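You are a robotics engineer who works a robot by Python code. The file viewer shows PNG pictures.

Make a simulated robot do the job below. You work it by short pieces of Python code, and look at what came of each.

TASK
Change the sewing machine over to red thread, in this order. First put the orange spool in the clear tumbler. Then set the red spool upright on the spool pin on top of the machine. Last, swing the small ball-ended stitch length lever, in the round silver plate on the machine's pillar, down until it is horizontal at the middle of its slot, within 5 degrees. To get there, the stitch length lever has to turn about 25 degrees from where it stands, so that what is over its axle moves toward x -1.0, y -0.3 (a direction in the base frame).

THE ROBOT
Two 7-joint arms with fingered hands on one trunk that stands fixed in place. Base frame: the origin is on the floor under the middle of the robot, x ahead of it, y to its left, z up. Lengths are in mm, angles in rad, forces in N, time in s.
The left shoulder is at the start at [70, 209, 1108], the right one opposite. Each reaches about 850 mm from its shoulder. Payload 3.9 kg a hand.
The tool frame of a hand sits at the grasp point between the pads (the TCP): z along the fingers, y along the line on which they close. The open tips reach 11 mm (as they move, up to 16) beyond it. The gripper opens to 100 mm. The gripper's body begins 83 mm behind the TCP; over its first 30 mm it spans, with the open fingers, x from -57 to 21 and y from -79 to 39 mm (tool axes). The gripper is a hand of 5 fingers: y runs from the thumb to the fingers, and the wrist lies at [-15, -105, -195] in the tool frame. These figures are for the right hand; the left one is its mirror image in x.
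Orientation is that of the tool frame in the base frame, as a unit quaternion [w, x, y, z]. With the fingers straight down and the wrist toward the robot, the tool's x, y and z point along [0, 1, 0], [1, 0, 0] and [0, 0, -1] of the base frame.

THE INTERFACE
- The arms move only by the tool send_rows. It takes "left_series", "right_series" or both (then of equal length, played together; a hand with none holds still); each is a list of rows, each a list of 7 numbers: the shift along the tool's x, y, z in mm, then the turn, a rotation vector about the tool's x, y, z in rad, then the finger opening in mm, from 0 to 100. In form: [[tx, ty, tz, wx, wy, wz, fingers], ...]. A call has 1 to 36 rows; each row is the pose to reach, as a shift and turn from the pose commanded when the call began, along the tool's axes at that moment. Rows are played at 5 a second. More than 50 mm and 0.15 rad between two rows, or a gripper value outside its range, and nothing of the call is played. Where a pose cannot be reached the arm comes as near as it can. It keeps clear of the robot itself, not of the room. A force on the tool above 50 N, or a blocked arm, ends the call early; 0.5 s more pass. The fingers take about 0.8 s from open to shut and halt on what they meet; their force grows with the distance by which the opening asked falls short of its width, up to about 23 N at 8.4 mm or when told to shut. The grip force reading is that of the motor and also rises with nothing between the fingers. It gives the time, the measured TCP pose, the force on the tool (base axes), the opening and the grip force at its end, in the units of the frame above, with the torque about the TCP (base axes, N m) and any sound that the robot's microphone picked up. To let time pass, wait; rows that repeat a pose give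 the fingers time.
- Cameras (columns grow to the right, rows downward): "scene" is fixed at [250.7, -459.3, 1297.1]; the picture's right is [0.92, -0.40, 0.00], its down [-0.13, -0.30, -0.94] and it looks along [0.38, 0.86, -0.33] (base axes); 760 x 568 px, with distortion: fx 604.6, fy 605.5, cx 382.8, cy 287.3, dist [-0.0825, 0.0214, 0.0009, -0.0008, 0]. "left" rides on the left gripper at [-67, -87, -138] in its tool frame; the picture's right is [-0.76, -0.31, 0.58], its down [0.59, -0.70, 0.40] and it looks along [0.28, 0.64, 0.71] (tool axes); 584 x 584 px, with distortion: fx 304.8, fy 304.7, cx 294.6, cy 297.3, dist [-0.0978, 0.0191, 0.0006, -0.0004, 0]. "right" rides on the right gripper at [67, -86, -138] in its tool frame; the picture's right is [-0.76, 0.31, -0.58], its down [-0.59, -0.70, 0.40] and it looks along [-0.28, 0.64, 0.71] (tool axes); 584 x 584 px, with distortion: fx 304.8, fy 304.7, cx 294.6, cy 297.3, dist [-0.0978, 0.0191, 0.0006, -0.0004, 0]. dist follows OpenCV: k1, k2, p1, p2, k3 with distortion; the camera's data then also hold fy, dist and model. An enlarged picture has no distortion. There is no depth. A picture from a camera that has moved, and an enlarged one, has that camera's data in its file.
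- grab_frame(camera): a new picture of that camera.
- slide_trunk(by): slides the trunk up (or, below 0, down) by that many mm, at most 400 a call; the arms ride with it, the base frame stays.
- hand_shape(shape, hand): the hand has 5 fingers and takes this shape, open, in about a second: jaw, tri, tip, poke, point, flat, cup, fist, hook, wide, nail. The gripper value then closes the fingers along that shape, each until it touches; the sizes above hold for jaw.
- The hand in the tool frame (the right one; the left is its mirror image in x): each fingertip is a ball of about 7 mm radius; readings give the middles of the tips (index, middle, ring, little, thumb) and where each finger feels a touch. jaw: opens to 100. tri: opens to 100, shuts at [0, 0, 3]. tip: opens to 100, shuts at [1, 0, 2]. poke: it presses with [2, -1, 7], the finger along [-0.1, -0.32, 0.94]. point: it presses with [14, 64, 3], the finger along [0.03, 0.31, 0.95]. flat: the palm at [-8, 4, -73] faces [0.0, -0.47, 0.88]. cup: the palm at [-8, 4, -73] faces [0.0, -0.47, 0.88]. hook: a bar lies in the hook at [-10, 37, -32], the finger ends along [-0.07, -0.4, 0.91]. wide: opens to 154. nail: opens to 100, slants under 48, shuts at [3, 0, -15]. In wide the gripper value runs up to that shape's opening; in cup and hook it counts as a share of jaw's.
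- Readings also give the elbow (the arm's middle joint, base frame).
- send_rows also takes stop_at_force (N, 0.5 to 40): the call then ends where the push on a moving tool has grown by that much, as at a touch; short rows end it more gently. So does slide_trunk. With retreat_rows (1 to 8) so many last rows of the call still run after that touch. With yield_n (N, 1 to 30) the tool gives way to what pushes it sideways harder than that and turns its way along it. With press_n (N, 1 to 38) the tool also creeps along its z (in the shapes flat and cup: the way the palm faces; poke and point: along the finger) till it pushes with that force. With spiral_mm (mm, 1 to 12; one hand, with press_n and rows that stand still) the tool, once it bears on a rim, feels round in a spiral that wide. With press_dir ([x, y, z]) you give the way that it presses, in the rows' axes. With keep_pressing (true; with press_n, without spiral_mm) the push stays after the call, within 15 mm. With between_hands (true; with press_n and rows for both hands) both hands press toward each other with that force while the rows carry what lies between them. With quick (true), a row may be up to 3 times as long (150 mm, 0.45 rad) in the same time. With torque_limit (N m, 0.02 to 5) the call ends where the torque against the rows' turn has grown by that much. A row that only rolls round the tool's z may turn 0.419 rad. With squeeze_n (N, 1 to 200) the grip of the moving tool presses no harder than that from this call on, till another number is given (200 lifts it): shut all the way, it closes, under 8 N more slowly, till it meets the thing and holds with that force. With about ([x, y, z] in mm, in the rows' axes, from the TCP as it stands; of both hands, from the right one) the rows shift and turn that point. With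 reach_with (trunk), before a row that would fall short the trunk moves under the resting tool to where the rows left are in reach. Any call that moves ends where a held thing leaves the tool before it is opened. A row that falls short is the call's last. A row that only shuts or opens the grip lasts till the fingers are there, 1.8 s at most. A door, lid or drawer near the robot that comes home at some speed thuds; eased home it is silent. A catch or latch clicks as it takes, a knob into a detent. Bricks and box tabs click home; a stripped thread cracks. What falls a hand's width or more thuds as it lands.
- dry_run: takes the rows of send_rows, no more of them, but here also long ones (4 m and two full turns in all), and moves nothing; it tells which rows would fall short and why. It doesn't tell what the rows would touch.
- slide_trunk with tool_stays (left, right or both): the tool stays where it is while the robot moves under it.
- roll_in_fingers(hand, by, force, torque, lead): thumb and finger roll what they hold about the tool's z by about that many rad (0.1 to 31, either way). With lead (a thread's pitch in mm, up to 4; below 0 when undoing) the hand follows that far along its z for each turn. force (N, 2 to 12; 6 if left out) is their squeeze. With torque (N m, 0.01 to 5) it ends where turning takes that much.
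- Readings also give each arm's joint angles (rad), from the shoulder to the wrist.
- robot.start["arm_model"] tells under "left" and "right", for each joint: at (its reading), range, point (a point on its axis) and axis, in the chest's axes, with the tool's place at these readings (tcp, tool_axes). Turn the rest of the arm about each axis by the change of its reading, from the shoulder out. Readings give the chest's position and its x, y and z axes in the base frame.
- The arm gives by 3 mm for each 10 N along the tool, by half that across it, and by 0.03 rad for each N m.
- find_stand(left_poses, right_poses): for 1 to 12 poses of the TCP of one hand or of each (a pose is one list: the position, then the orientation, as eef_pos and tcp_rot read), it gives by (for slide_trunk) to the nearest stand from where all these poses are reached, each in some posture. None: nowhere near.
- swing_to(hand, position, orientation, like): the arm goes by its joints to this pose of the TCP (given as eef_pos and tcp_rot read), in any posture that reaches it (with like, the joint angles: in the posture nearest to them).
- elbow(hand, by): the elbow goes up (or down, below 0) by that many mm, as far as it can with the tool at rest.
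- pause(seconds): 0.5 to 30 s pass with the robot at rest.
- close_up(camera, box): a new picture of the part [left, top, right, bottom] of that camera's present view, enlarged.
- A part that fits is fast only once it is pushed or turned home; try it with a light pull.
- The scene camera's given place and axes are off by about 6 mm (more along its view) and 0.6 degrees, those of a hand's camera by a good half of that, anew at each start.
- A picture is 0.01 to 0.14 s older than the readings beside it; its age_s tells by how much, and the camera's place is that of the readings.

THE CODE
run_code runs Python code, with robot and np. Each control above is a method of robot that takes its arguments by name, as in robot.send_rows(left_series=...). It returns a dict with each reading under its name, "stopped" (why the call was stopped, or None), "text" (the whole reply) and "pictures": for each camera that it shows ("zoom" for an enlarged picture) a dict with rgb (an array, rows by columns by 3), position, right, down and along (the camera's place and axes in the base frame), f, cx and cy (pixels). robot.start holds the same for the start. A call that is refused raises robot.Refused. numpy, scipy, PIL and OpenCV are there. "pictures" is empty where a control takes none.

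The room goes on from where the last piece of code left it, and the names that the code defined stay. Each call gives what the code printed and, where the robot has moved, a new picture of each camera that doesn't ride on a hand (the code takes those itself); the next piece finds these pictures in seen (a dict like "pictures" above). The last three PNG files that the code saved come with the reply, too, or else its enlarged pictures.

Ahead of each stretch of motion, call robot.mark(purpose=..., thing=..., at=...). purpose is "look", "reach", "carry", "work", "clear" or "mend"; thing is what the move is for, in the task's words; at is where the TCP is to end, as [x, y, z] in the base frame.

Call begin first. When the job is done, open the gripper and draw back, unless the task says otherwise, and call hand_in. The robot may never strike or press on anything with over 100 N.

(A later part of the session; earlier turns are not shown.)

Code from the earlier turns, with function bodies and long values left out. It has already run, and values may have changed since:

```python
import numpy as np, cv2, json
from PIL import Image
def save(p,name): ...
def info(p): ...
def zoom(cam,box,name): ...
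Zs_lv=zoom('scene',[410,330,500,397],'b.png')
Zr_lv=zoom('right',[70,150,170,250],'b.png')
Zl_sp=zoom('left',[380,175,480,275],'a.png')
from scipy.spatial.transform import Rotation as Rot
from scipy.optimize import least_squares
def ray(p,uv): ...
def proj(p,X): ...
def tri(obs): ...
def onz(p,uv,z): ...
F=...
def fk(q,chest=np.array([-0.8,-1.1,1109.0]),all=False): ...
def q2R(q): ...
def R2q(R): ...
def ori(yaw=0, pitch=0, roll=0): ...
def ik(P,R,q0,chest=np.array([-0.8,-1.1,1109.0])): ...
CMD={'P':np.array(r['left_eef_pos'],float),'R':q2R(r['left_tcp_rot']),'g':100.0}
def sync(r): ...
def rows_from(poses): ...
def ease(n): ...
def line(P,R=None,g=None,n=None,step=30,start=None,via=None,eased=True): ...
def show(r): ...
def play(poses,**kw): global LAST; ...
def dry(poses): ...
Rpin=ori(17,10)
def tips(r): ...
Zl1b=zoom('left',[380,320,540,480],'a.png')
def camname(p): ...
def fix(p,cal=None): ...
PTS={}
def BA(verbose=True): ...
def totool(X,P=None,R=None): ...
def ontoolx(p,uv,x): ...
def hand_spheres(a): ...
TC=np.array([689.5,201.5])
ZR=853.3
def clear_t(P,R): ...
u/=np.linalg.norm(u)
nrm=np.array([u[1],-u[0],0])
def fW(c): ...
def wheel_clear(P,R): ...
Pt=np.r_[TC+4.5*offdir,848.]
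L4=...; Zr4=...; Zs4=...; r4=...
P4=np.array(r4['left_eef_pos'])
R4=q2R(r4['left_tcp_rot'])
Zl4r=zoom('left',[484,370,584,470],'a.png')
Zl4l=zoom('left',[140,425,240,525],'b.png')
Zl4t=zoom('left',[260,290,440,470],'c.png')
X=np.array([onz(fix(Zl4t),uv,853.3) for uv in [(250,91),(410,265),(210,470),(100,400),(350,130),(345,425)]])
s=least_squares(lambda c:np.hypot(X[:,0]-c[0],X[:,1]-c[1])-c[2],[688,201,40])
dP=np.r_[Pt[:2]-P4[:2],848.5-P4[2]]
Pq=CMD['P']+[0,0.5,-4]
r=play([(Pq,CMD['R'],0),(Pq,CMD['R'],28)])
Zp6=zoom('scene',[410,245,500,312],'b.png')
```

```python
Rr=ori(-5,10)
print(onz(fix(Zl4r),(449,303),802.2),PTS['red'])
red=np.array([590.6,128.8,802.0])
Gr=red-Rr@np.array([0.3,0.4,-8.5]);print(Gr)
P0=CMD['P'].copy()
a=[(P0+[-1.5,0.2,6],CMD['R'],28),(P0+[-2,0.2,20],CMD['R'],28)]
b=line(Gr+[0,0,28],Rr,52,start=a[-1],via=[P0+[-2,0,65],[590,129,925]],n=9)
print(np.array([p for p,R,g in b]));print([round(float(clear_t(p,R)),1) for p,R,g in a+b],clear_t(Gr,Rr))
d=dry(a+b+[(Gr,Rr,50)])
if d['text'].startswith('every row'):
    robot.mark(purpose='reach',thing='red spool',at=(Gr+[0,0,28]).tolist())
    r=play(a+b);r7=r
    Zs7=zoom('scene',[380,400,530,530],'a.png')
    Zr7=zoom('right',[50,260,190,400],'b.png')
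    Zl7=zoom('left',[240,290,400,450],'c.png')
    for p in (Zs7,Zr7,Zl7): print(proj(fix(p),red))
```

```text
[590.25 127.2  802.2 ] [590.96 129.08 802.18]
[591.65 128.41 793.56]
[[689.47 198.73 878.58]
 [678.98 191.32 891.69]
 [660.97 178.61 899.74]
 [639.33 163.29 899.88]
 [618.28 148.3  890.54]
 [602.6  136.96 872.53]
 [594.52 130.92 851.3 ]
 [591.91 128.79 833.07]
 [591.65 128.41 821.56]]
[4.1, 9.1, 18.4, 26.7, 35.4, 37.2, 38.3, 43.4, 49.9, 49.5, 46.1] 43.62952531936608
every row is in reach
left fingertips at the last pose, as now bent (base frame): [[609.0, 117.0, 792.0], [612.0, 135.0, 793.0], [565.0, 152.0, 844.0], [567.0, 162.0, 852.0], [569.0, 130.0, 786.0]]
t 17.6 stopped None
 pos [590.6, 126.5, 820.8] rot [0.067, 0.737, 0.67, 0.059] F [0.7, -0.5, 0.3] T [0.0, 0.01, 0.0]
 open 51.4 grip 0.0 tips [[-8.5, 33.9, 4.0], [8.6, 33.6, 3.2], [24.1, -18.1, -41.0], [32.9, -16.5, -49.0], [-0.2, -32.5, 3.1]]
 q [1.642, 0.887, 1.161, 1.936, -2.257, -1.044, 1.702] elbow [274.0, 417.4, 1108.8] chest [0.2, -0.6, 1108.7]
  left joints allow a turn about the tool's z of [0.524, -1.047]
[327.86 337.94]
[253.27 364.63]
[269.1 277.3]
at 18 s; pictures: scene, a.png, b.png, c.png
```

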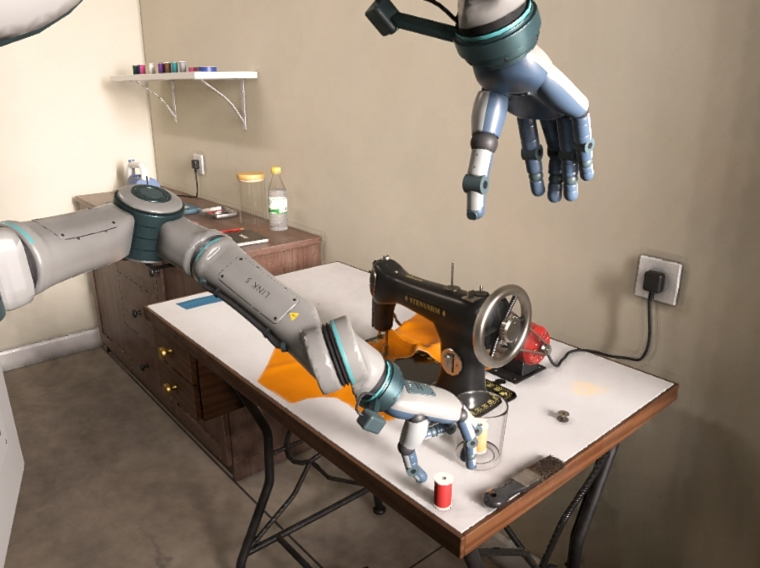

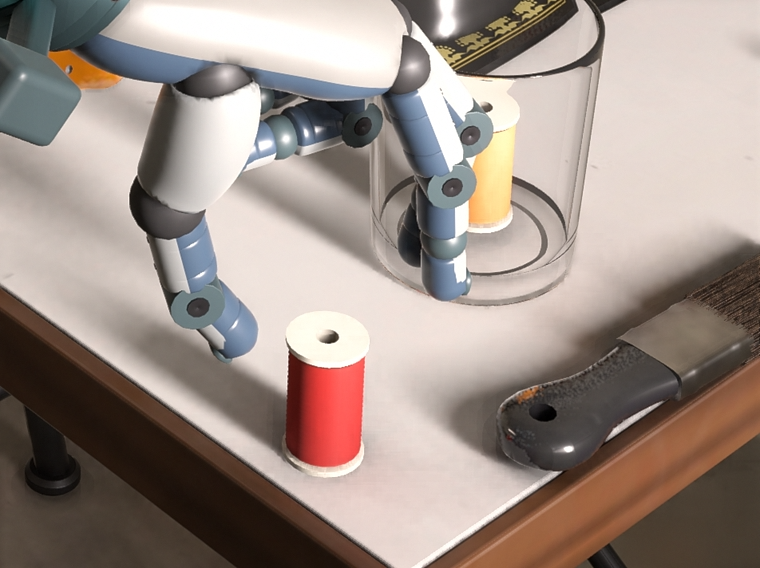

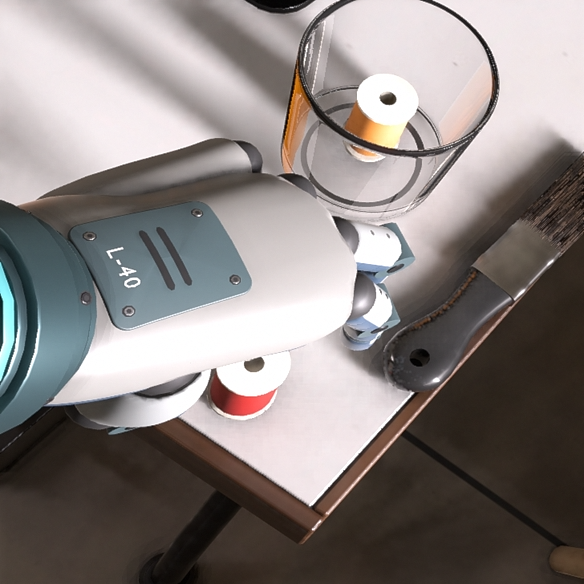

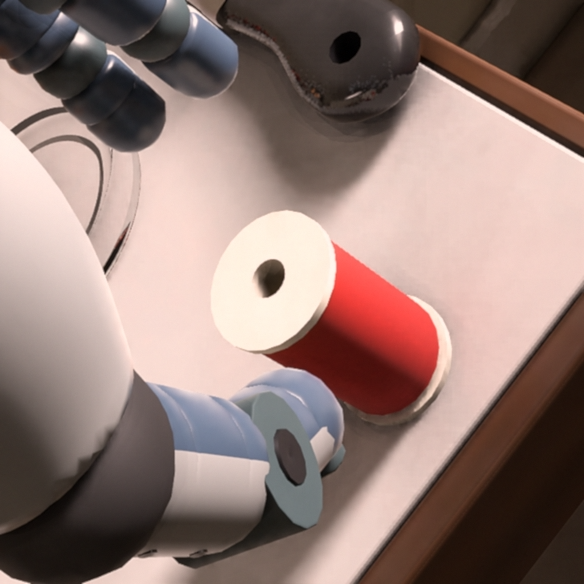

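```python
robot.mark(purpose='reach',thing='red spool',at=Gr.tolist())
r=play(line(Gr,Rr,40,n=5));r8=r
print('spool top in tool',totool(red,np.array(r['left_eef_pos']),q2R(r['left_tcp_rot'])))
Zs8=zoom('scene',[400,440,500,515],'a.png')
Zl8=zoom('left',[227,283,367,423],'c.png')
for p in (Zs8,Zl8): print(proj(fix(p),red))
```

```text
t 19.1 stopped None
 pos [591.8, 128.5, 793.3] rot [0.065, 0.734, 0.673, 0.058] F [0.4, -0.4, 0.0] T [-0.01, 0.0, 0.01]
 open 39.5 grip 0.0 tips [[-9.0, 25.9, 3.6], [9.9, 26.7, 3.8], [24.1, -18.1, -41.0], [32.9, -16.5, -49.0], [0.4, -26.7, 3.0]]
 q [1.583, 0.867, 1.155, 1.899, -2.33, -1.023, 1.738] elbow [276.3, 409.3, 1095.7] chest [-0.7, -0.5, 1105.7]
  left joints allow a turn about the tool's z of [0.524, -1.047]
spool top in tool [ 0.17  0.31 -8.78]
[329.55 287.32]
[253.57 262.05]
at 19 s; pictures: scene, a.png, c.png
```

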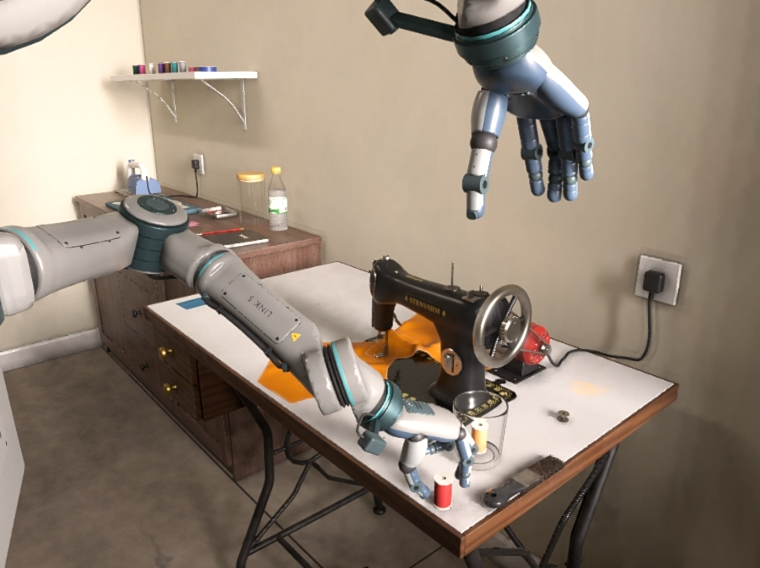

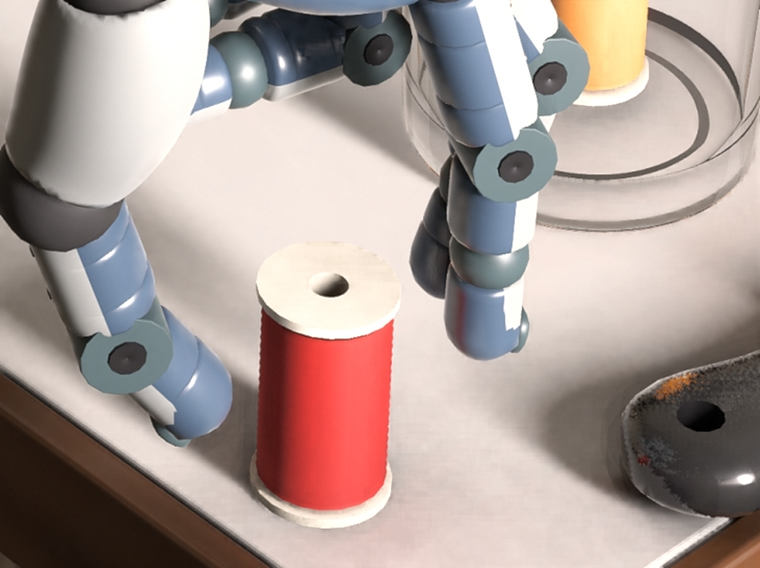

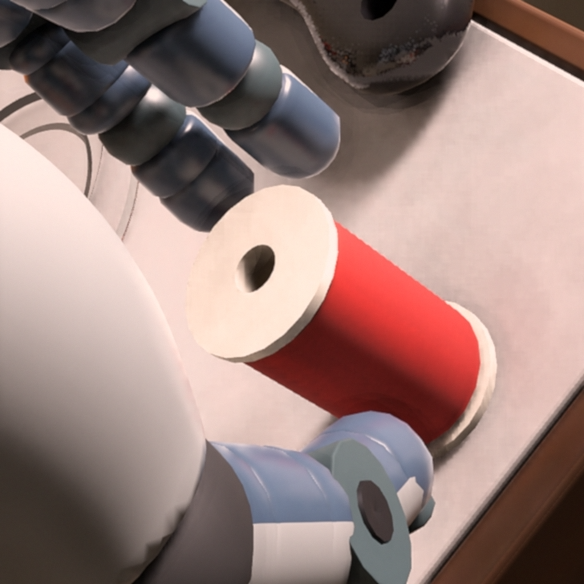

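```python
r=play([(CMD['P'],CMD['R'],0)],squeeze_n=9);r9=r
Zs9=zoom('scene',[400,440,500,515],'a.png')
Zl9=zoom('left',[227,283,367,423],'c.png')
```

```text
t 20.4 stopped None
 pos [591.8, 128.5, 793.5] rot [0.064, 0.734, 0.674, 0.059] F [0.6, 0.4, 0.2] T [0.0, -0.01, 0.01]
 open 20.4 grip 3.9 tips [[-9.5, 16.2, 3.4], [9.2, 15.8, 3.8], [24.0, -15.7, -40.4], [33.6, -16.0, -49.3], [-0.3, -20.5, 3.8]]
 q [1.585, 0.867, 1.155, 1.901, -2.33, -1.023, 1.738] elbow [276.3, 409.3, 1095.7] chest [-0.7, -0.5, 1105.7]
  left_mean force [-0.16, 0.16, 0.1]
  left_touch [[-5.7, 11.2, 2.0], [6.5, 9.4, 2.9], None, None, [2.4, -13.5, 4.3]]
  right_mean force [-0.2, 0.0, 0.2]
  left joints allow a turn about the tool's z of [0.524, -1.047]
at 20 s; pictures: scene, a.png, c.png
```

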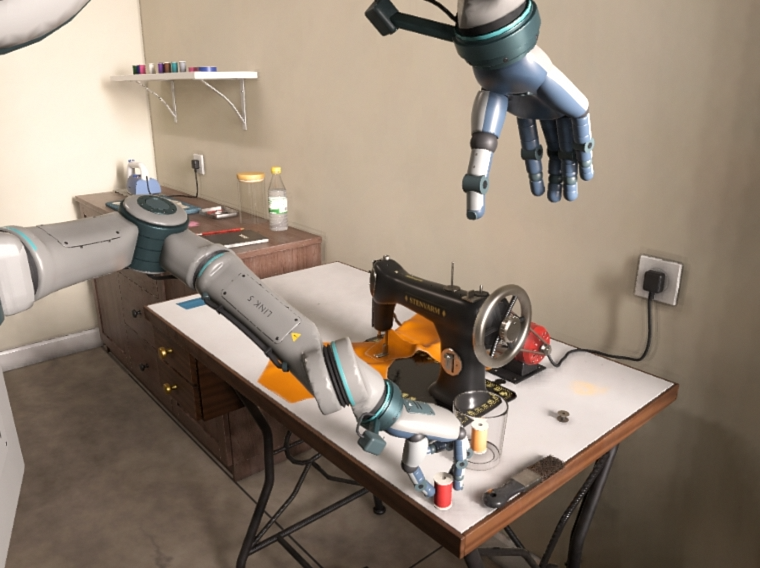

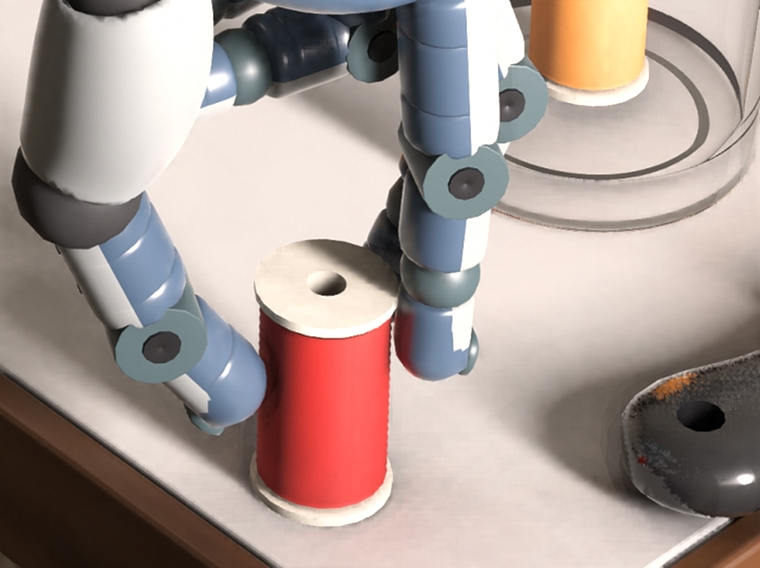

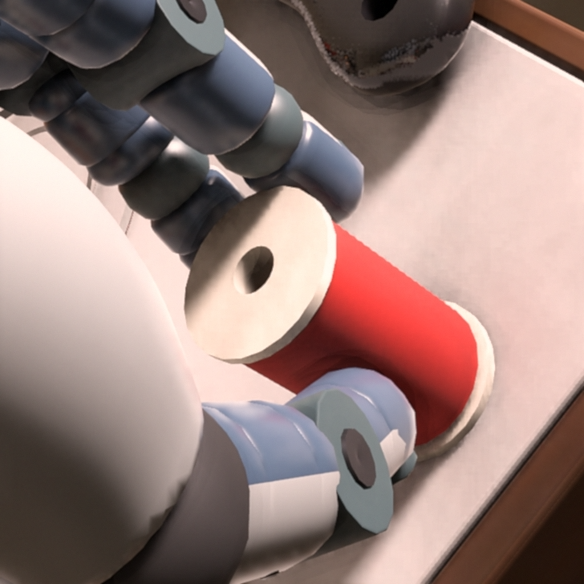

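```python
P9=np.array(r9['left_eef_pos']);R9=q2R(r9['left_tcp_rot'])
top_t=totool(red,P9,R9);bot_t=totool(red-[0,0,44],P9,R9);print(top_t,bot_t)
pin=PTS['pin'].copy()
Pa=pin+[0,0,10]-Rpin@bot_t;print(Pa)
P0=CMD['P'].copy()
a=[(P0+[0,0,4],CMD['R'],0)]
b=line(Pa,Rpin,0,start=a[-1],via=[P0+[0,0,170],[620,250,1110],[748,400,1125]],step=27)
print(np.array([p for p,R,g in b]));print([round(float(clear_t(p,R)),1) for p,R,g in a+b]);print([float(wheel_clear(p,R)) for p,R,g in b])
d=dry(a+b)
if d['text'].startswith('every row'):
    robot.mark(purpose='carry',thing='red spool',at=Pa.tolist())
    r=play(a+b);r10=r
    Zs10=zoom('scene',[408,218,503,289],'a.png')
    Zr10=zoom('right',[90,45,190,145],'b.png')
    Zl10=zoom('left',[250,300,390,440],'c.png')
    for p in (Zs10,Zr10,Zl10): print(proj(fix(p),pin))
```

```text
[ 0.2   0.27 -8.58] [ 0.18 -7.36 34.75]
[ 753.3   406.33 1049.55]
[[ 591.71  128.65  809.64]
 [ 592.01  129.8   826.63]
 [ 592.78  132.57  847.83]
 [ 594.34  137.65  872.43]
 [ 597.04  145.66  899.5 ]
 [ 601.23  157.    928.03]
 [ 607.26  171.84  956.89]
 [ 615.34  190.09  984.98]
 [ 625.6   211.38 1011.25]
 [ 637.96  235.11 1034.76]
 [ 652.21  260.55 1054.72]
 [ 667.95  286.82 1070.52]
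 [ 684.65  312.99 1081.7 ]
 [ 701.64  338.12 1087.92]
 [ 718.09  361.17 1088.87]
 [ 732.91  380.91 1084.3 ]
 [ 744.54  395.69 1074.34]
 [ 751.21  403.84 1061.14]
 [ 753.3   406.33 1049.55]]
[43.6, 44.0, 47.8, 49.6, 48.4, 57.2, 75.2, 98.7, 124.3, 149.4, 171.4, 191.4, 209.3, 225.1, 238.4, 248.6, 254.6, 255.1, 250.0, 242.8]
[129.7, 126.8, 122.1, 115.1, 108.2, 103.2, 101.2, 94.1, 81.2, 73.6, 72.2, 71.2, 72.8, 79.3, 87.7, 93.6, 95.9, 95.0, 93.0]
every row is in reach
left fingertips at the last pose, as now bent (base frame): [[772.0, 402.0, 1048.0], [767.0, 419.0, 1048.0], [725.0, 422.0, 1086.0], [720.0, 431.0, 1094.0], [735.0, 400.0, 1042.0]]
t 24.8 stopped None
 pos [753.2, 404.0, 1048.4] rot [0.051, 0.594, 0.799, 0.071] F [0.6, -0.4, 0.0] T [0.01, -0.01, 0.0]
 open 18.6 grip 8.8 tips [[-7.8, 14.5, 4.5], [9.2, 15.8, 3.8], [22.1, -19.2, -54.3], [31.6, -17.4, -62.5], [0.5, -17.5, 2.7]]
 q [1.864, 0.801, 1.393, 0.942, -1.492, -1.148, 0.829] elbow [282.8, 394.2, 1167.4] chest [-0.2, 0.1, 1108.5]
  left_touch [[-6.3, 10.5, 2.7], [7.3, 10.9, 3.2], None, None, [0.8, -11.6, 3.5]]
  left joints allow a turn about the tool's z of [0.698, -0.873]
[356.01 351.69]
[256.22 342.67]
[368.72 339.63]
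at 25 s; pictures: scene, a.png, b.png, c.png
```

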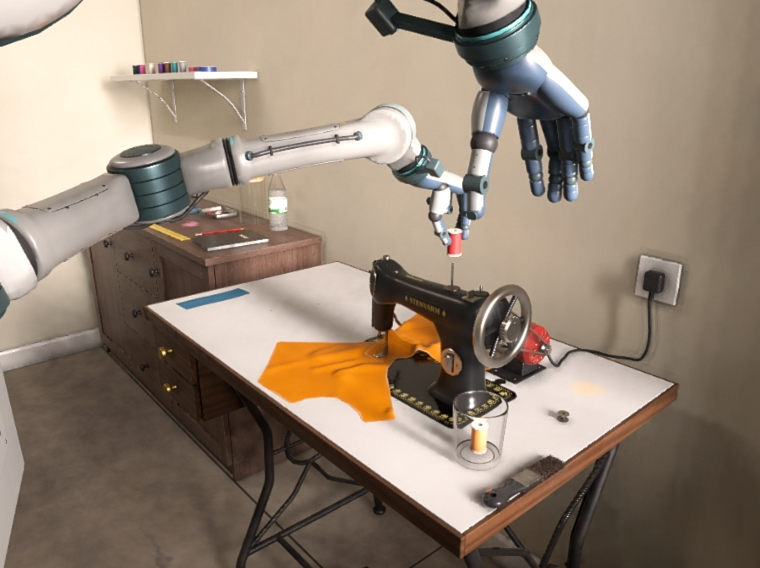

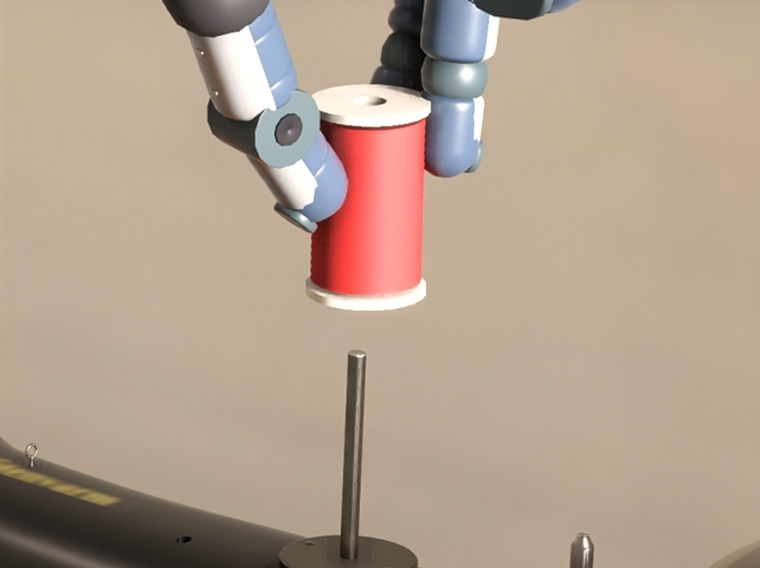

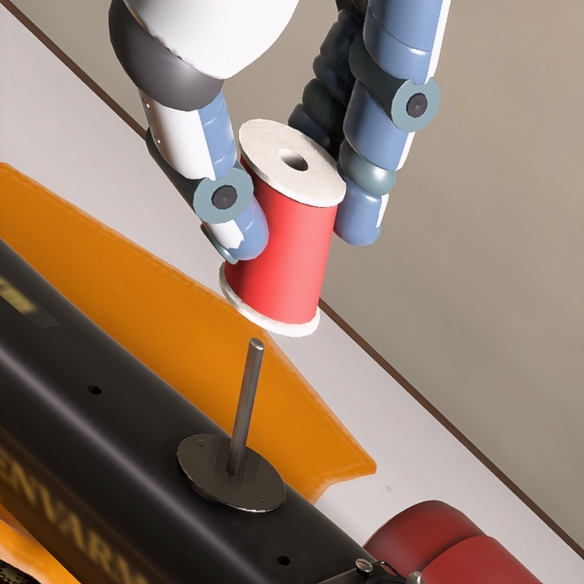

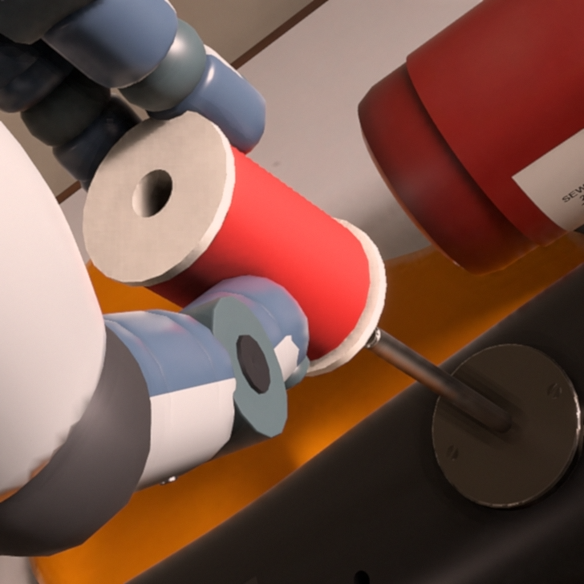

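```python
top,e=tri([(fix(Zs10),(369.5,101)),(fix(Zr10),(293,160)),(fix(Zl10),(152,193))]);print('top',top,e)
top2,e=tri([(fix(Zs10),(369.5,101)),(fix(Zr10),(293,160))]);print('top2',top2,e)
pin2,e=tri([(fix(Zs10),(357,352.5)),(fix(Zr10),(256,343))]);print('pin',pin2,e)
pinb,e=tri([(fix(Zs10),(348.5,555)),(fix(Zr10),(234.5,470)),(fix(Zl10),(504,420))]);print('pinbase',pinb,e)
def circ(c,ax,r,n=720):
    ax=ax/np.linalg.norm(ax);a=np.cross(ax,[0,1,0]);a/=np.linalg.norm(a);b=np.cross(ax,a);t=np.linspace(0,2*np.pi,n)
    return c+r*(np.outer(np.cos(t),a)+np.outer(np.sin(t),b))
obsB=[(Zs10,[(306,293),(426,295),(366,310),(335,307),(400,306)]),(Zr10,[(220,280),(319,322),(295,336),(255,322),(232,300)]),(Zl10,[(385,280),(370,335),(330,371),(375,245)])]
def fB(x):
    C=circ(x[:3],top-x[:3],x[3],3000);out=[]
    for p,uvs in obsB:
        pr=proj(fix(p),C);cen=proj(fix(p),x[:3]);d=(x[:3]-p['position'])@p['along']
        for uv in uvs:
            i=np.argmin(np.linalg.norm(pr-uv,axis=1));t=pr[(i+1)%2999]-pr[i-1];nn=np.array([t[1],-t[0]])/np.linalg.norm(t)
            out.append(nn@(pr[i]-uv)*np.sign(nn@(pr[i]-cen))*d/p['f'])
    return np.array(out)
s=least_squares(fB,np.r_[top-[0,0,44],13],diff_step=1e-5);bot=s.x[:3];print('bot',s.x,s.fun,'axis',top-bot)
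for p,nm in ((Zs10,'a.png'),(Zr10,'b.png'),(Zl10,'c.png')):
    im=np.ascontiguousarray(p['rgb']).astype(np.uint8).copy()
    for C in (circ(bot,top-bot,s.x[3],90),circ(top,top-bot,s.x[3],90),[bot,pin2]):
        for uv in proj(fix(p),C): cv2.circle(im,(int(round(uv[0])),int(round(uv[1]))),1,(0,200,0),-1)
    Image.fromarray(im).save(nm)
```

```text
top [ 752.99  406.36 1058.81] [0.1, 0.2, 0.2]
top2 [ 753.01  406.61 1058.7 ] [0.0, 0.0]
pin [ 752.17  406.17 1003.89] [0.1, 0.1]
pinbase [752.77 406.07 958.41] [0.6, 0.3, 0.5]
bot [ 755.21  407.97 1016.98   12.72] [-0.37 -0.12 -0.13 -0.16  0.09  0.07  0.18  0.02  0.12  0.67 -0.1  -0.07 -0.1  -0.14] axis [-2.21 -1.61 41.83]
at 25 s; pictures: a.png, b.png, c.png
```

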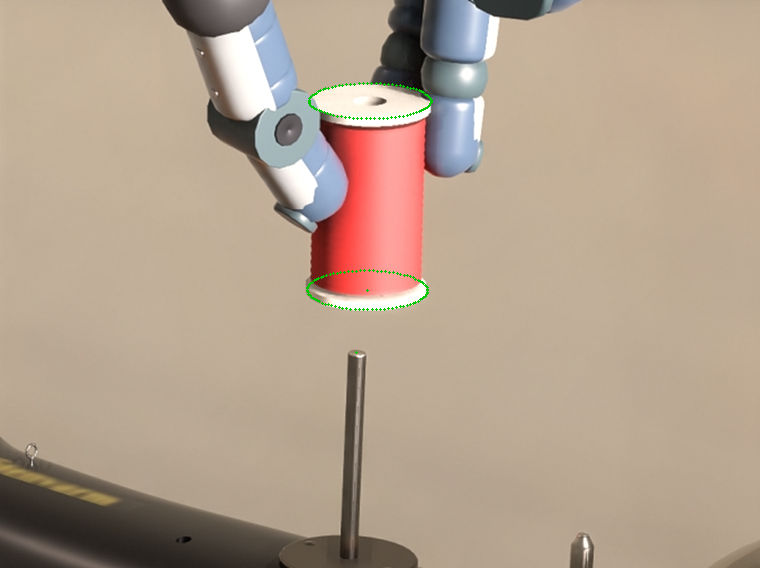

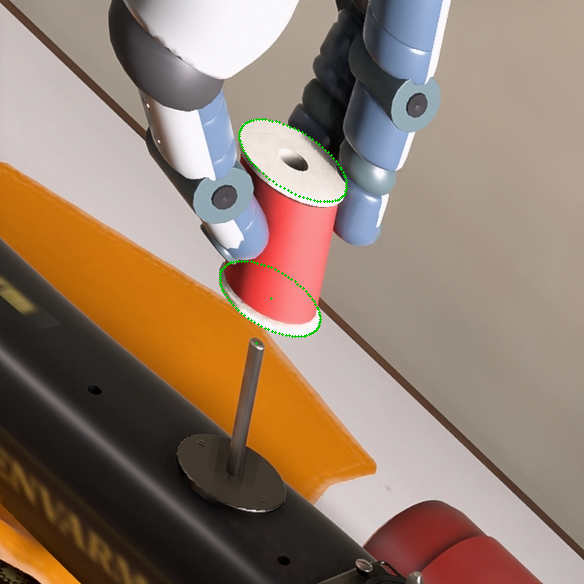

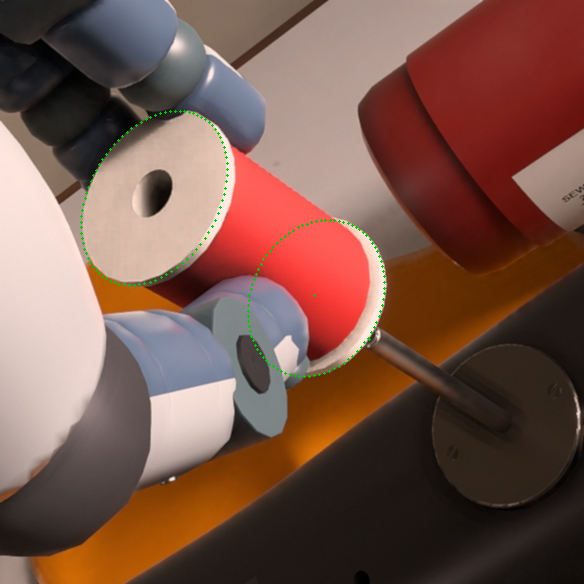

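```python
ax=(top-bot)/np.linalg.norm(top-bot)
rv=np.cross(ax,[0,0,1.])*0.8
dR=Rot.from_rotvec(rv).as_matrix()
P10=np.array(r10['left_eef_pos'])
bt=CMD['R'].T@(bot-P10);tt=CMD['R'].T@(top-P10);print(bt,tt)
Rn=dR@CMD['R']
want=pin2+[0,0,3.5]
Pmeas_new=want-Rn@bt
print('shift',Pmeas_new-P10,'cmd',CMD['P'],'meas',P10)
Pn=CMD['P']+(Pmeas_new-P10)+0.5*np.r_[(P10-CMD['P'])[:2],0]
print(Pn)
ps=line(Pn,Rn,n=4)
d=dry(ps+[(Pn-[0,0,48],Rn,0)])
if d['text'].startswith('every row'):
    robot.mark(purpose='carry',thing='red spool',at=Pn.tolist())
    r=play(ps);r11=r
    Zs11=zoom('scene',[408,218,503,289],'a.png')
    Zr11=zoom('right',[90,45,190,145],'b.png')
    Zl11=zoom('left',[250,300,390,440],'c.png')
```

```text
[ 3.21 -2.42 31.48] [  2.32   2.29 -10.17]
shift [-1.7  -0.84 -9.43] cmd [ 753.3   406.33 1049.55] meas [ 753.2  404.  1048.4]
[ 751.54  404.33 1040.13]
every row is in reach
left fingertips at the last pose, as now bent (base frame): [[769.0, 400.0, 989.0], [765.0, 417.0, 989.0], [719.0, 419.0, 1042.0], [718.0, 428.0, 1050.0], [735.0, 398.0, 986.0]]
t 25.9 stopped None
 pos [751.0, 402.3, 1038.8] rot [0.044, 0.595, 0.801, 0.045] F [0.3, -0.2, -0.3] T [0.01, 0.0, -0.03]
 open 18.6 grip 9.1 tips [[-7.8, 14.5, 4.5], [9.2, 15.8, 3.8], [22.1, -19.2, -54.3], [31.6, -17.4, -62.5], [0.5, -17.5, 2.7]]
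 q [1.85, 0.777, 1.4, 0.894, -1.428, -1.18, 0.805] elbow [290.9, 390.3, 1163.9] chest [-0.2, 0.1, 1108.5]
  left_touch [[-6.3, 11.3, 3.0], [7.5, 11.3, 3.6], None, None, [1.2, -11.9, 4.1]]
  left joints allow a turn about the tool's z of [0.698, -0.873]
at 26 s; pictures: scene, a.png, b.png, c.png
```

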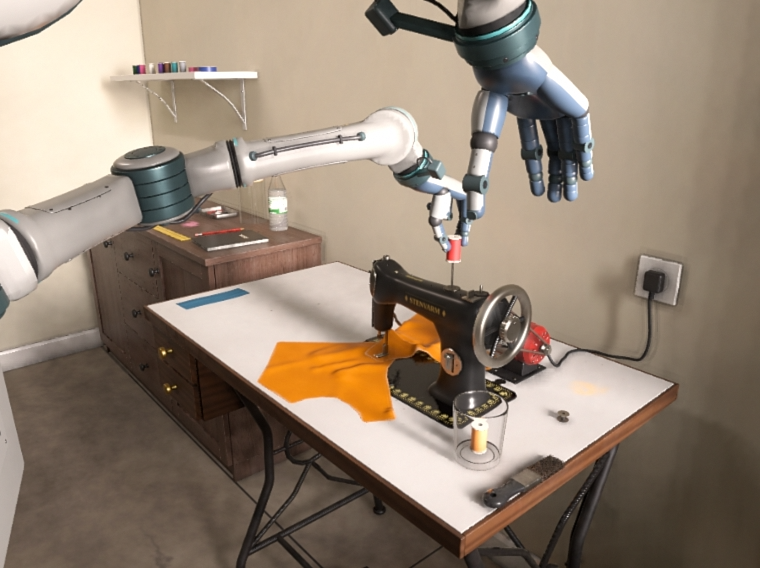

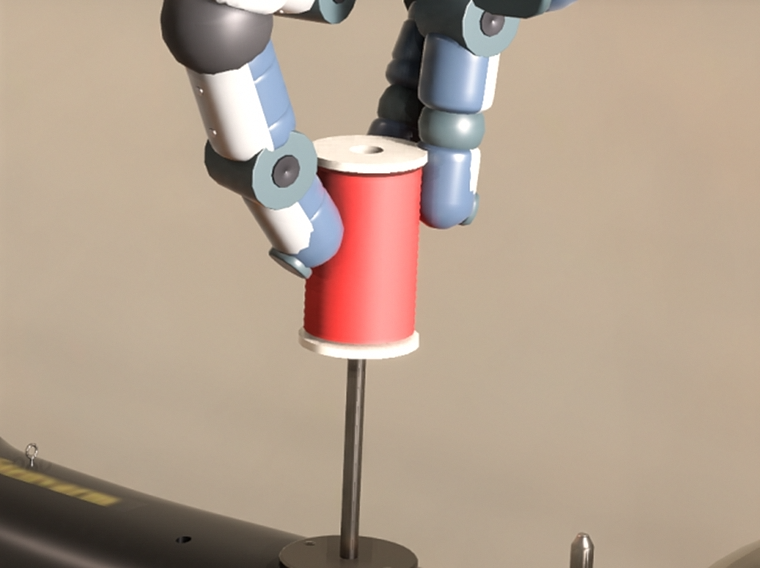

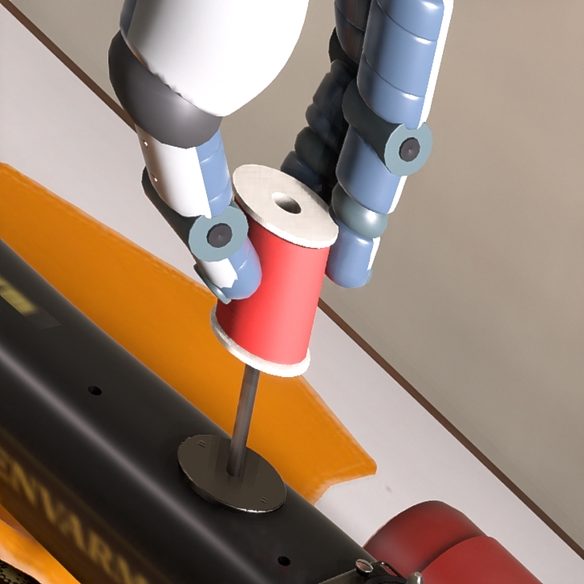

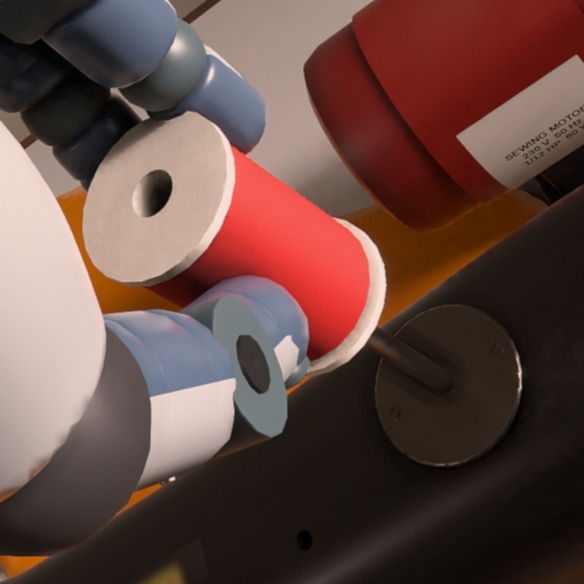

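```python
top,e=tri([(fix(Zs11),(367,149.5)),(fix(Zr11),(287,204))]);print('top',top,e)
top,e=tri([(fix(Zs11),(367,149.5)),(fix(Zr11),(287,204)),(fix(Zl11),(152,193))]);print('top',top,e)
obsB=[(Zs11,[(299,341),(419,344),(360,360),(330,356),(395,356)]),(Zr11,[(211,321),(310,362),(286,376),(246,363),(223,342)]),(Zl11,[(385,280),(370,335),(330,371),(375,245)])]
s=least_squares(fB,np.r_[top-[0,0,44],13],diff_step=1e-5);bot=s.x[:3];print('bot',s.x,s.fun,'axis',top-bot,'off',bot-pin2)
print(proj(fix(Zl11),pinb),proj(fix(Zl10),pinb))
print(proj(fix(Zs11),[bot,[pin2[0],pin2[1],bot[2]]]),proj(fix(Zr11),[bot,[pin2[0],pin2[1],bot[2]]]))
```

```text
top [ 750.95  403.21 1049.25] [0.0, 0.0]
top [ 749.47  400.6  1050.32] [0.3, 0.7, 0.5]
bot [ 750.13  401.47 1008.4    12.72] [-0.31  0.04 -0.56 -0.39 -0.22 -0.11  0.25  0.98  0.6   0.83 -0.49 -0.31 -0.07 -0.52] axis [-0.66 -0.87 41.92] off [-2.04 -4.7   4.51]
[433.12 379.23] [502.57 422.11]
[[359.75 338.85]
 [357.14 332.06]] [[262.04 342.8 ]
 [259.42 330.03]]
at 26 s; pictures: none, as the robot has not moved
```

```python
def anchor(p,X,uv):
    q=fix(p);o,d=ray(q,uv);X=np.array(X,float)
    sh=(X-o)-d*((X-o)@d);q['position']=o+sh;return q,sh
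def fit_spool(views,topuv,botuv):
    top,e=tri([(p,uv) for p,uv in zip(views,topuv)])
    def f(x):
        C=circ(x[:3],top-x[:3],12.6,3000);out=[]
        for p,uvs in zip(views,botuv):
            pr=proj(p,C);cen=proj(p,x[:3]);d=(x[:3]-p['position'])@p['along']
            for uv in uvs:
                i=np.argmin(np.linalg.norm(pr-uv,axis=1));t=pr[(i+1)%2999]-pr[i-1];nn=np.array([t[1],-t[0]])/np.linalg.norm(t)
                out.append(nn@(pr[i]-uv)*np.sign(nn@(pr[i]-cen))*d/p['f'])
        return np.array(out)
    s=least_squares(f,top-[0,0,42],diff_step=1e-5)
    print('top',top,e,'bot',s.x,s.fun,'axis',top-s.x);return top,s.x
def disc_fit(p,uvs,z):
    X=np.array([onz(fix(p),uv,z) for uv in uvs]);s=least_squares(lambda c:np.hypot(X[:,0]-c[0],X[:,1]-c[1])-c[2],[752,406,14]);return s.x,s.fun
# disc screws: midpoint is the pin's foot
scr={'l10':(Zl10,[(555,389),(453,454)]),'l11':(Zl11,[(497,350),(396,413)]),'r':(Zr10,[(202,443),(264,500)]),'s':(Zp6,[(309,346),(392,375)])}
for z in (957,958,959):
    print(z,{k:np.mean([onz(fix(p),uv,z)[:2] for uv in uvs],0) for k,(p,uvs) in scr.items()})
foot=np.array([752.2,406.15,958.2])
def mid(p,uvs): return proj(fix(p),np.mean([onz(fix(p),uv,958.2) for uv in uvs],0))
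l10,sh=anchor(Zl10,foot,mid(*scr['l10']));print(sh)
l11,sh=anchor(Zl11,foot,mid(*scr['l11']));print(sh)
s10,_=anchor(Zs10,pin2,(357,352.5));r10c,_=anchor(Zr10,pin2,(256,343))
lb=[(385,280),(370,335),(330,371),(375,245)]
fit_spool([s10,r10c,l10],[(369.5,101),(293,160),(152,193)],[[(366,310),(335,307),(400,306),(306,293),(426,295)],[(220,280),(319,322),(295,336),(255,322),(232,300)],lb])
top,bot=fit_spool([s10,r10c,l11],[(367,149.5),(287,204),(152,193)],[[(299,341),(419,344),(360,360),(330,356),(395,356)],[(211,321),(310,362),(286,376),(246,363),(223,342)],lb])
print('off',bot-pin2,top-pin2)
```

```text
957 {'l10': array([753.34, 406.58]), 'l11': array([752.27, 404.23]), 'r': array([753.4 , 407.23]), 's': array([753.53, 408.91])}
958 {'l10': array([752.93, 406.12]), 'l11': array([751.87, 403.77]), 'r': array([752.65, 406.23]), 's': array([752.06, 406.38])}
959 {'l10': array([752.52, 405.65]), 'l11': array([751.47, 403.3 ]), 'r': array([751.89, 405.22]), 's': array([750.58, 403.85])}
[-0.58  0.18 -0.15]
[0.05 2.04 0.97]
top [ 752.78  406.38 1058.78] [0.0, 0.2, 0.2] bot [ 754.94  407.73 1016.97] [-0.16 -0.17  0.04 -0.42 -0.22  0.18 -0.14  0.03  0.26  0.86  0.04 -0.23 -0.55  0.19] axis [-2.16 -1.35 41.81]
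top [ 751.17  403.62 1049.03] [0.1, 0.3, 0.2] bot [ 751.52  403.82 1006.98] [-0.34  0.15 -0.23 -0.06  0.14  0.19 -0.43 -0.07 -0.08  0.51  0.12 -0.07 -0.38  0.17] axis [-0.35 -0.2  42.05]
off [-0.65 -2.34  3.09] [-1.   -2.55 45.14]
at 26 s; pictures: none, as the robot has not moved
```

```python
P0=CMD['P'].copy();sh=np.array([0.7,2.3,0])
ps=[(P0+sh+[0,0,-dz],CMD['R'],0) for dz in (0,1,3,6,10,15,20,25,30,35,40,44,47,49)]
robot.mark(purpose='carry',thing='red spool',at=ps[-1][0].tolist())
r=play(ps,stop_at_force=3);r12=r
Zs12=zoom('scene',[405,225,505,300],'a.png')
Zr12=zoom('right',[85,55,185,155],'b.png')
Zl12=zoom('left',[227,283,367,423],'c.png')
```

```text
t 29.2 stopped None
 pos [752.2, 405.8, 990.6] rot [0.044, 0.595, 0.801, 0.045] F [0.0, 0.0, 0.7] T [-0.01, -0.01, -0.01]
 open 20.4 grip 6.3 tips [[-9.2, 15.1, 2.8], [8.8, 16.3, 3.2], [22.1, -19.2, -54.3], [31.6, -17.4, -62.5], [0.5, -17.5, 2.7]]
 q [1.796, 0.806, 1.344, 0.939, -1.471, -1.065, 0.82] elbow [285.9, 398.5, 1151.2] chest [-0.3, 0.1, 1108.5]
  left_touch [[-6.1, 9.4, 3.3], [7.8, 10.6, 2.8], None, None, [2.3, -13.0, 2.4]]
  left joints allow a turn about the tool's z of [0.698, -0.873]
at 29 s; pictures: scene, a.png, b.png, c.png
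```

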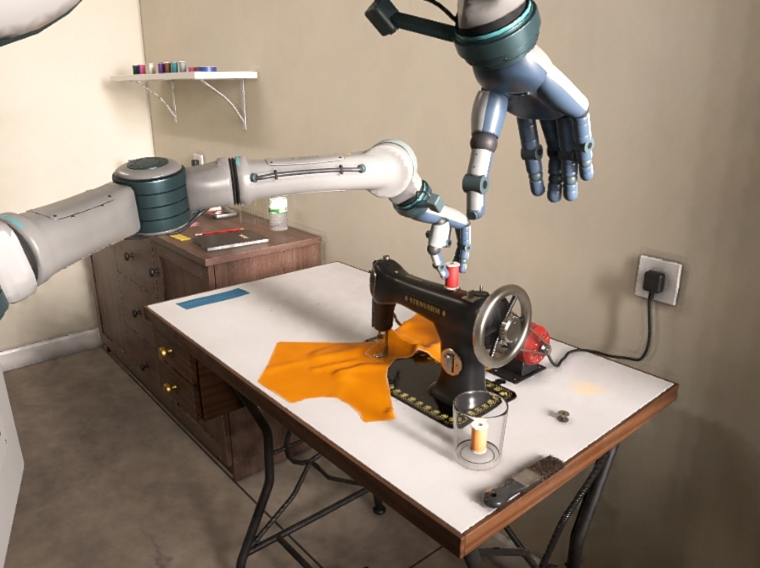

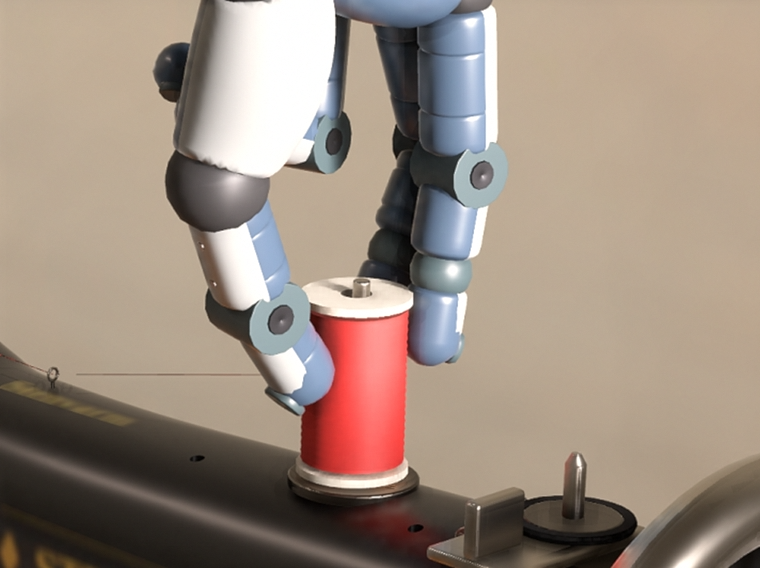

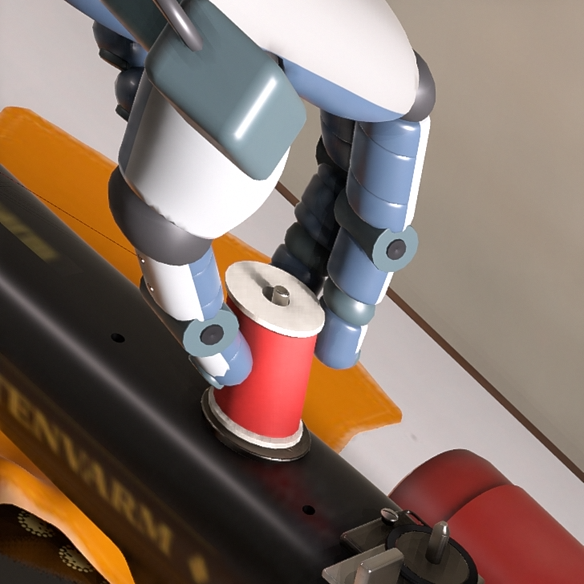

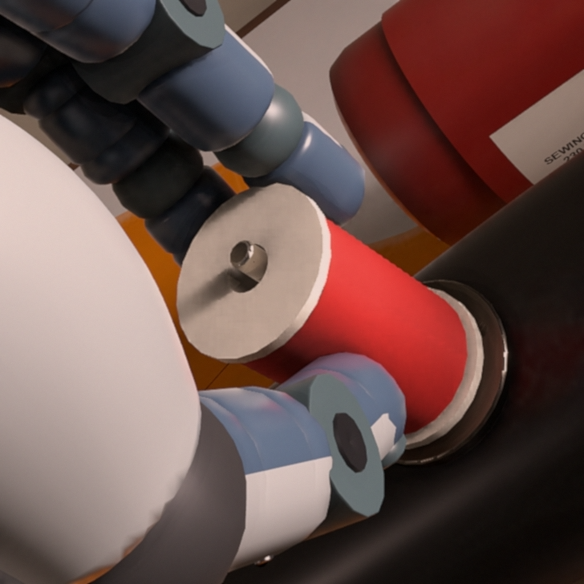

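```python
F['levend'].append((Zl4l,(239,340)));F['screw'].append((Zl4l,(337,201)))
scrw=PTS['screw'].copy();lev=PTS['levend'].copy()
l4,sh=anchor(Zl4l,scrw,(337,201));print(sh)
l1,sh=anchor(Zl1b,scrw,(387,443));print(sh)
sl,sh=anchor(Zs_lv,scrw,(395,299));print(sh)
rl,sh=anchor(Zr_lv,scrw,(309,320));print(sh)
l0,sh=anchor(Zl_sp,scrw,(458,420));print(sh)
M=np.stack([nrm,u,[0,0,1.]],1)  # out of plate, to the right, up
def loc(X): return M.T@(np.array(X)-scrw)
def onplate(p,uv,off=0):
    o,d=ray(p,uv);t=(off-(o-scrw)@nrm)/(d@nrm);return loc(o+d*t)
E,e=tri([(sl,(298,217)),(rl,(249,283)),(l0,(449,443)),(l1,(385,529)),(l4,(239,340))]);print('end',E,loc(E),e)
X,e=tri([(sl,(364,362)),(l4,(393,247)),(rl,(284,333))]);print('slot BR',loc(X),e)
X,e=tri([(sl,(347,352)),(l4,(378,273)),(rl,(273,324))]);print('slot BL',loc(X),e)
X,e=tri([(sl,(372,209)),(l4,(222,241)),(rl,(300,269))]);print('slot TR',loc(X),e)
for off in (0,-0.5,-1):
  print(off,[onplate(l4,uv,off) for uv in [(222,241),(207,268),(393,247),(378,273)]])
for p,uvs in ((l4,[(133,370),(200,423),(300,381),(390,290),(415,225),(350,153),(250,195),(170,280)]),(sl,[(258,235),(315,165),(380,213),(421,300),(365,380),(290,325)])):
    X=np.array([onplate(p,uv,-0.5) for uv in uvs]);s=least_squares(lambda c:np.hypot(X[:,1]-c[0],X[:,2]-c[1])-c[2],[-14,0,24]);print(s.x,s.fun)
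for p,nm,box in ((Zl1b,'a.png',(280,380,460,560)),(Zl4l,'b.png',(150,200,330,380)),(Zs_lv,'c.png',(250,150,430,330))):
    Image.fromarray(p['rgb'].astype(np.uint8)).crop(box).resize((720,720),Image.BICUBIC).save(nm)
```

```text
[0.91 0.45 1.23]
[-0.04 -0.23 -0.04]
[ 0.39 -0.11  0.22]
[0.37 0.04 0.23]
[-0.41  0.47 -0.27]
end [714.51 352.14 859.55] [18.89 -9.68 20.08] [0.2, 0.3, 0.4, 0.3, 0.2]
slot BR [ -1.05  -8.47 -17.83] [0.2, 0.1, 0.2]
slot BL [ -0.15 -12.54 -16.89] [0.1, 0.2, 0.3]
slot TR [-1.51 -8.69 16.16] [0.2, 0.5, 0.5]
0 [array([ 0.  , -8.  , 16.89]), array([ -0.  , -12.67,  16.66]), array([ -0.  ,  -7.72, -16.9 ]), array([  0.  , -12.64, -16.97])]
-0.5 [array([-0.5 , -8.37, 16.47]), array([ -0.5 , -13.05,  16.25]), array([ -0.5 ,  -8.09, -17.4 ]), array([ -0.5 , -13.02, -17.47])]
-1 [array([-1.  , -8.74, 16.05]), array([ -1.  , -13.44,  15.83]), array([ -1.  ,  -8.46, -17.9 ]), array([ -1.  , -13.4 , -17.97])]
[-16.08   0.01  22.99] [ 0.46  1.28 -0.52 -0.79 -0.08  1.44 -0.25 -1.54]
[-16.58  -0.71  22.28] [ 0.84  0.55 -1.57  1.07  0.25 -1.14]
at 29 s; pictures: a.png, b.png, c.png
```

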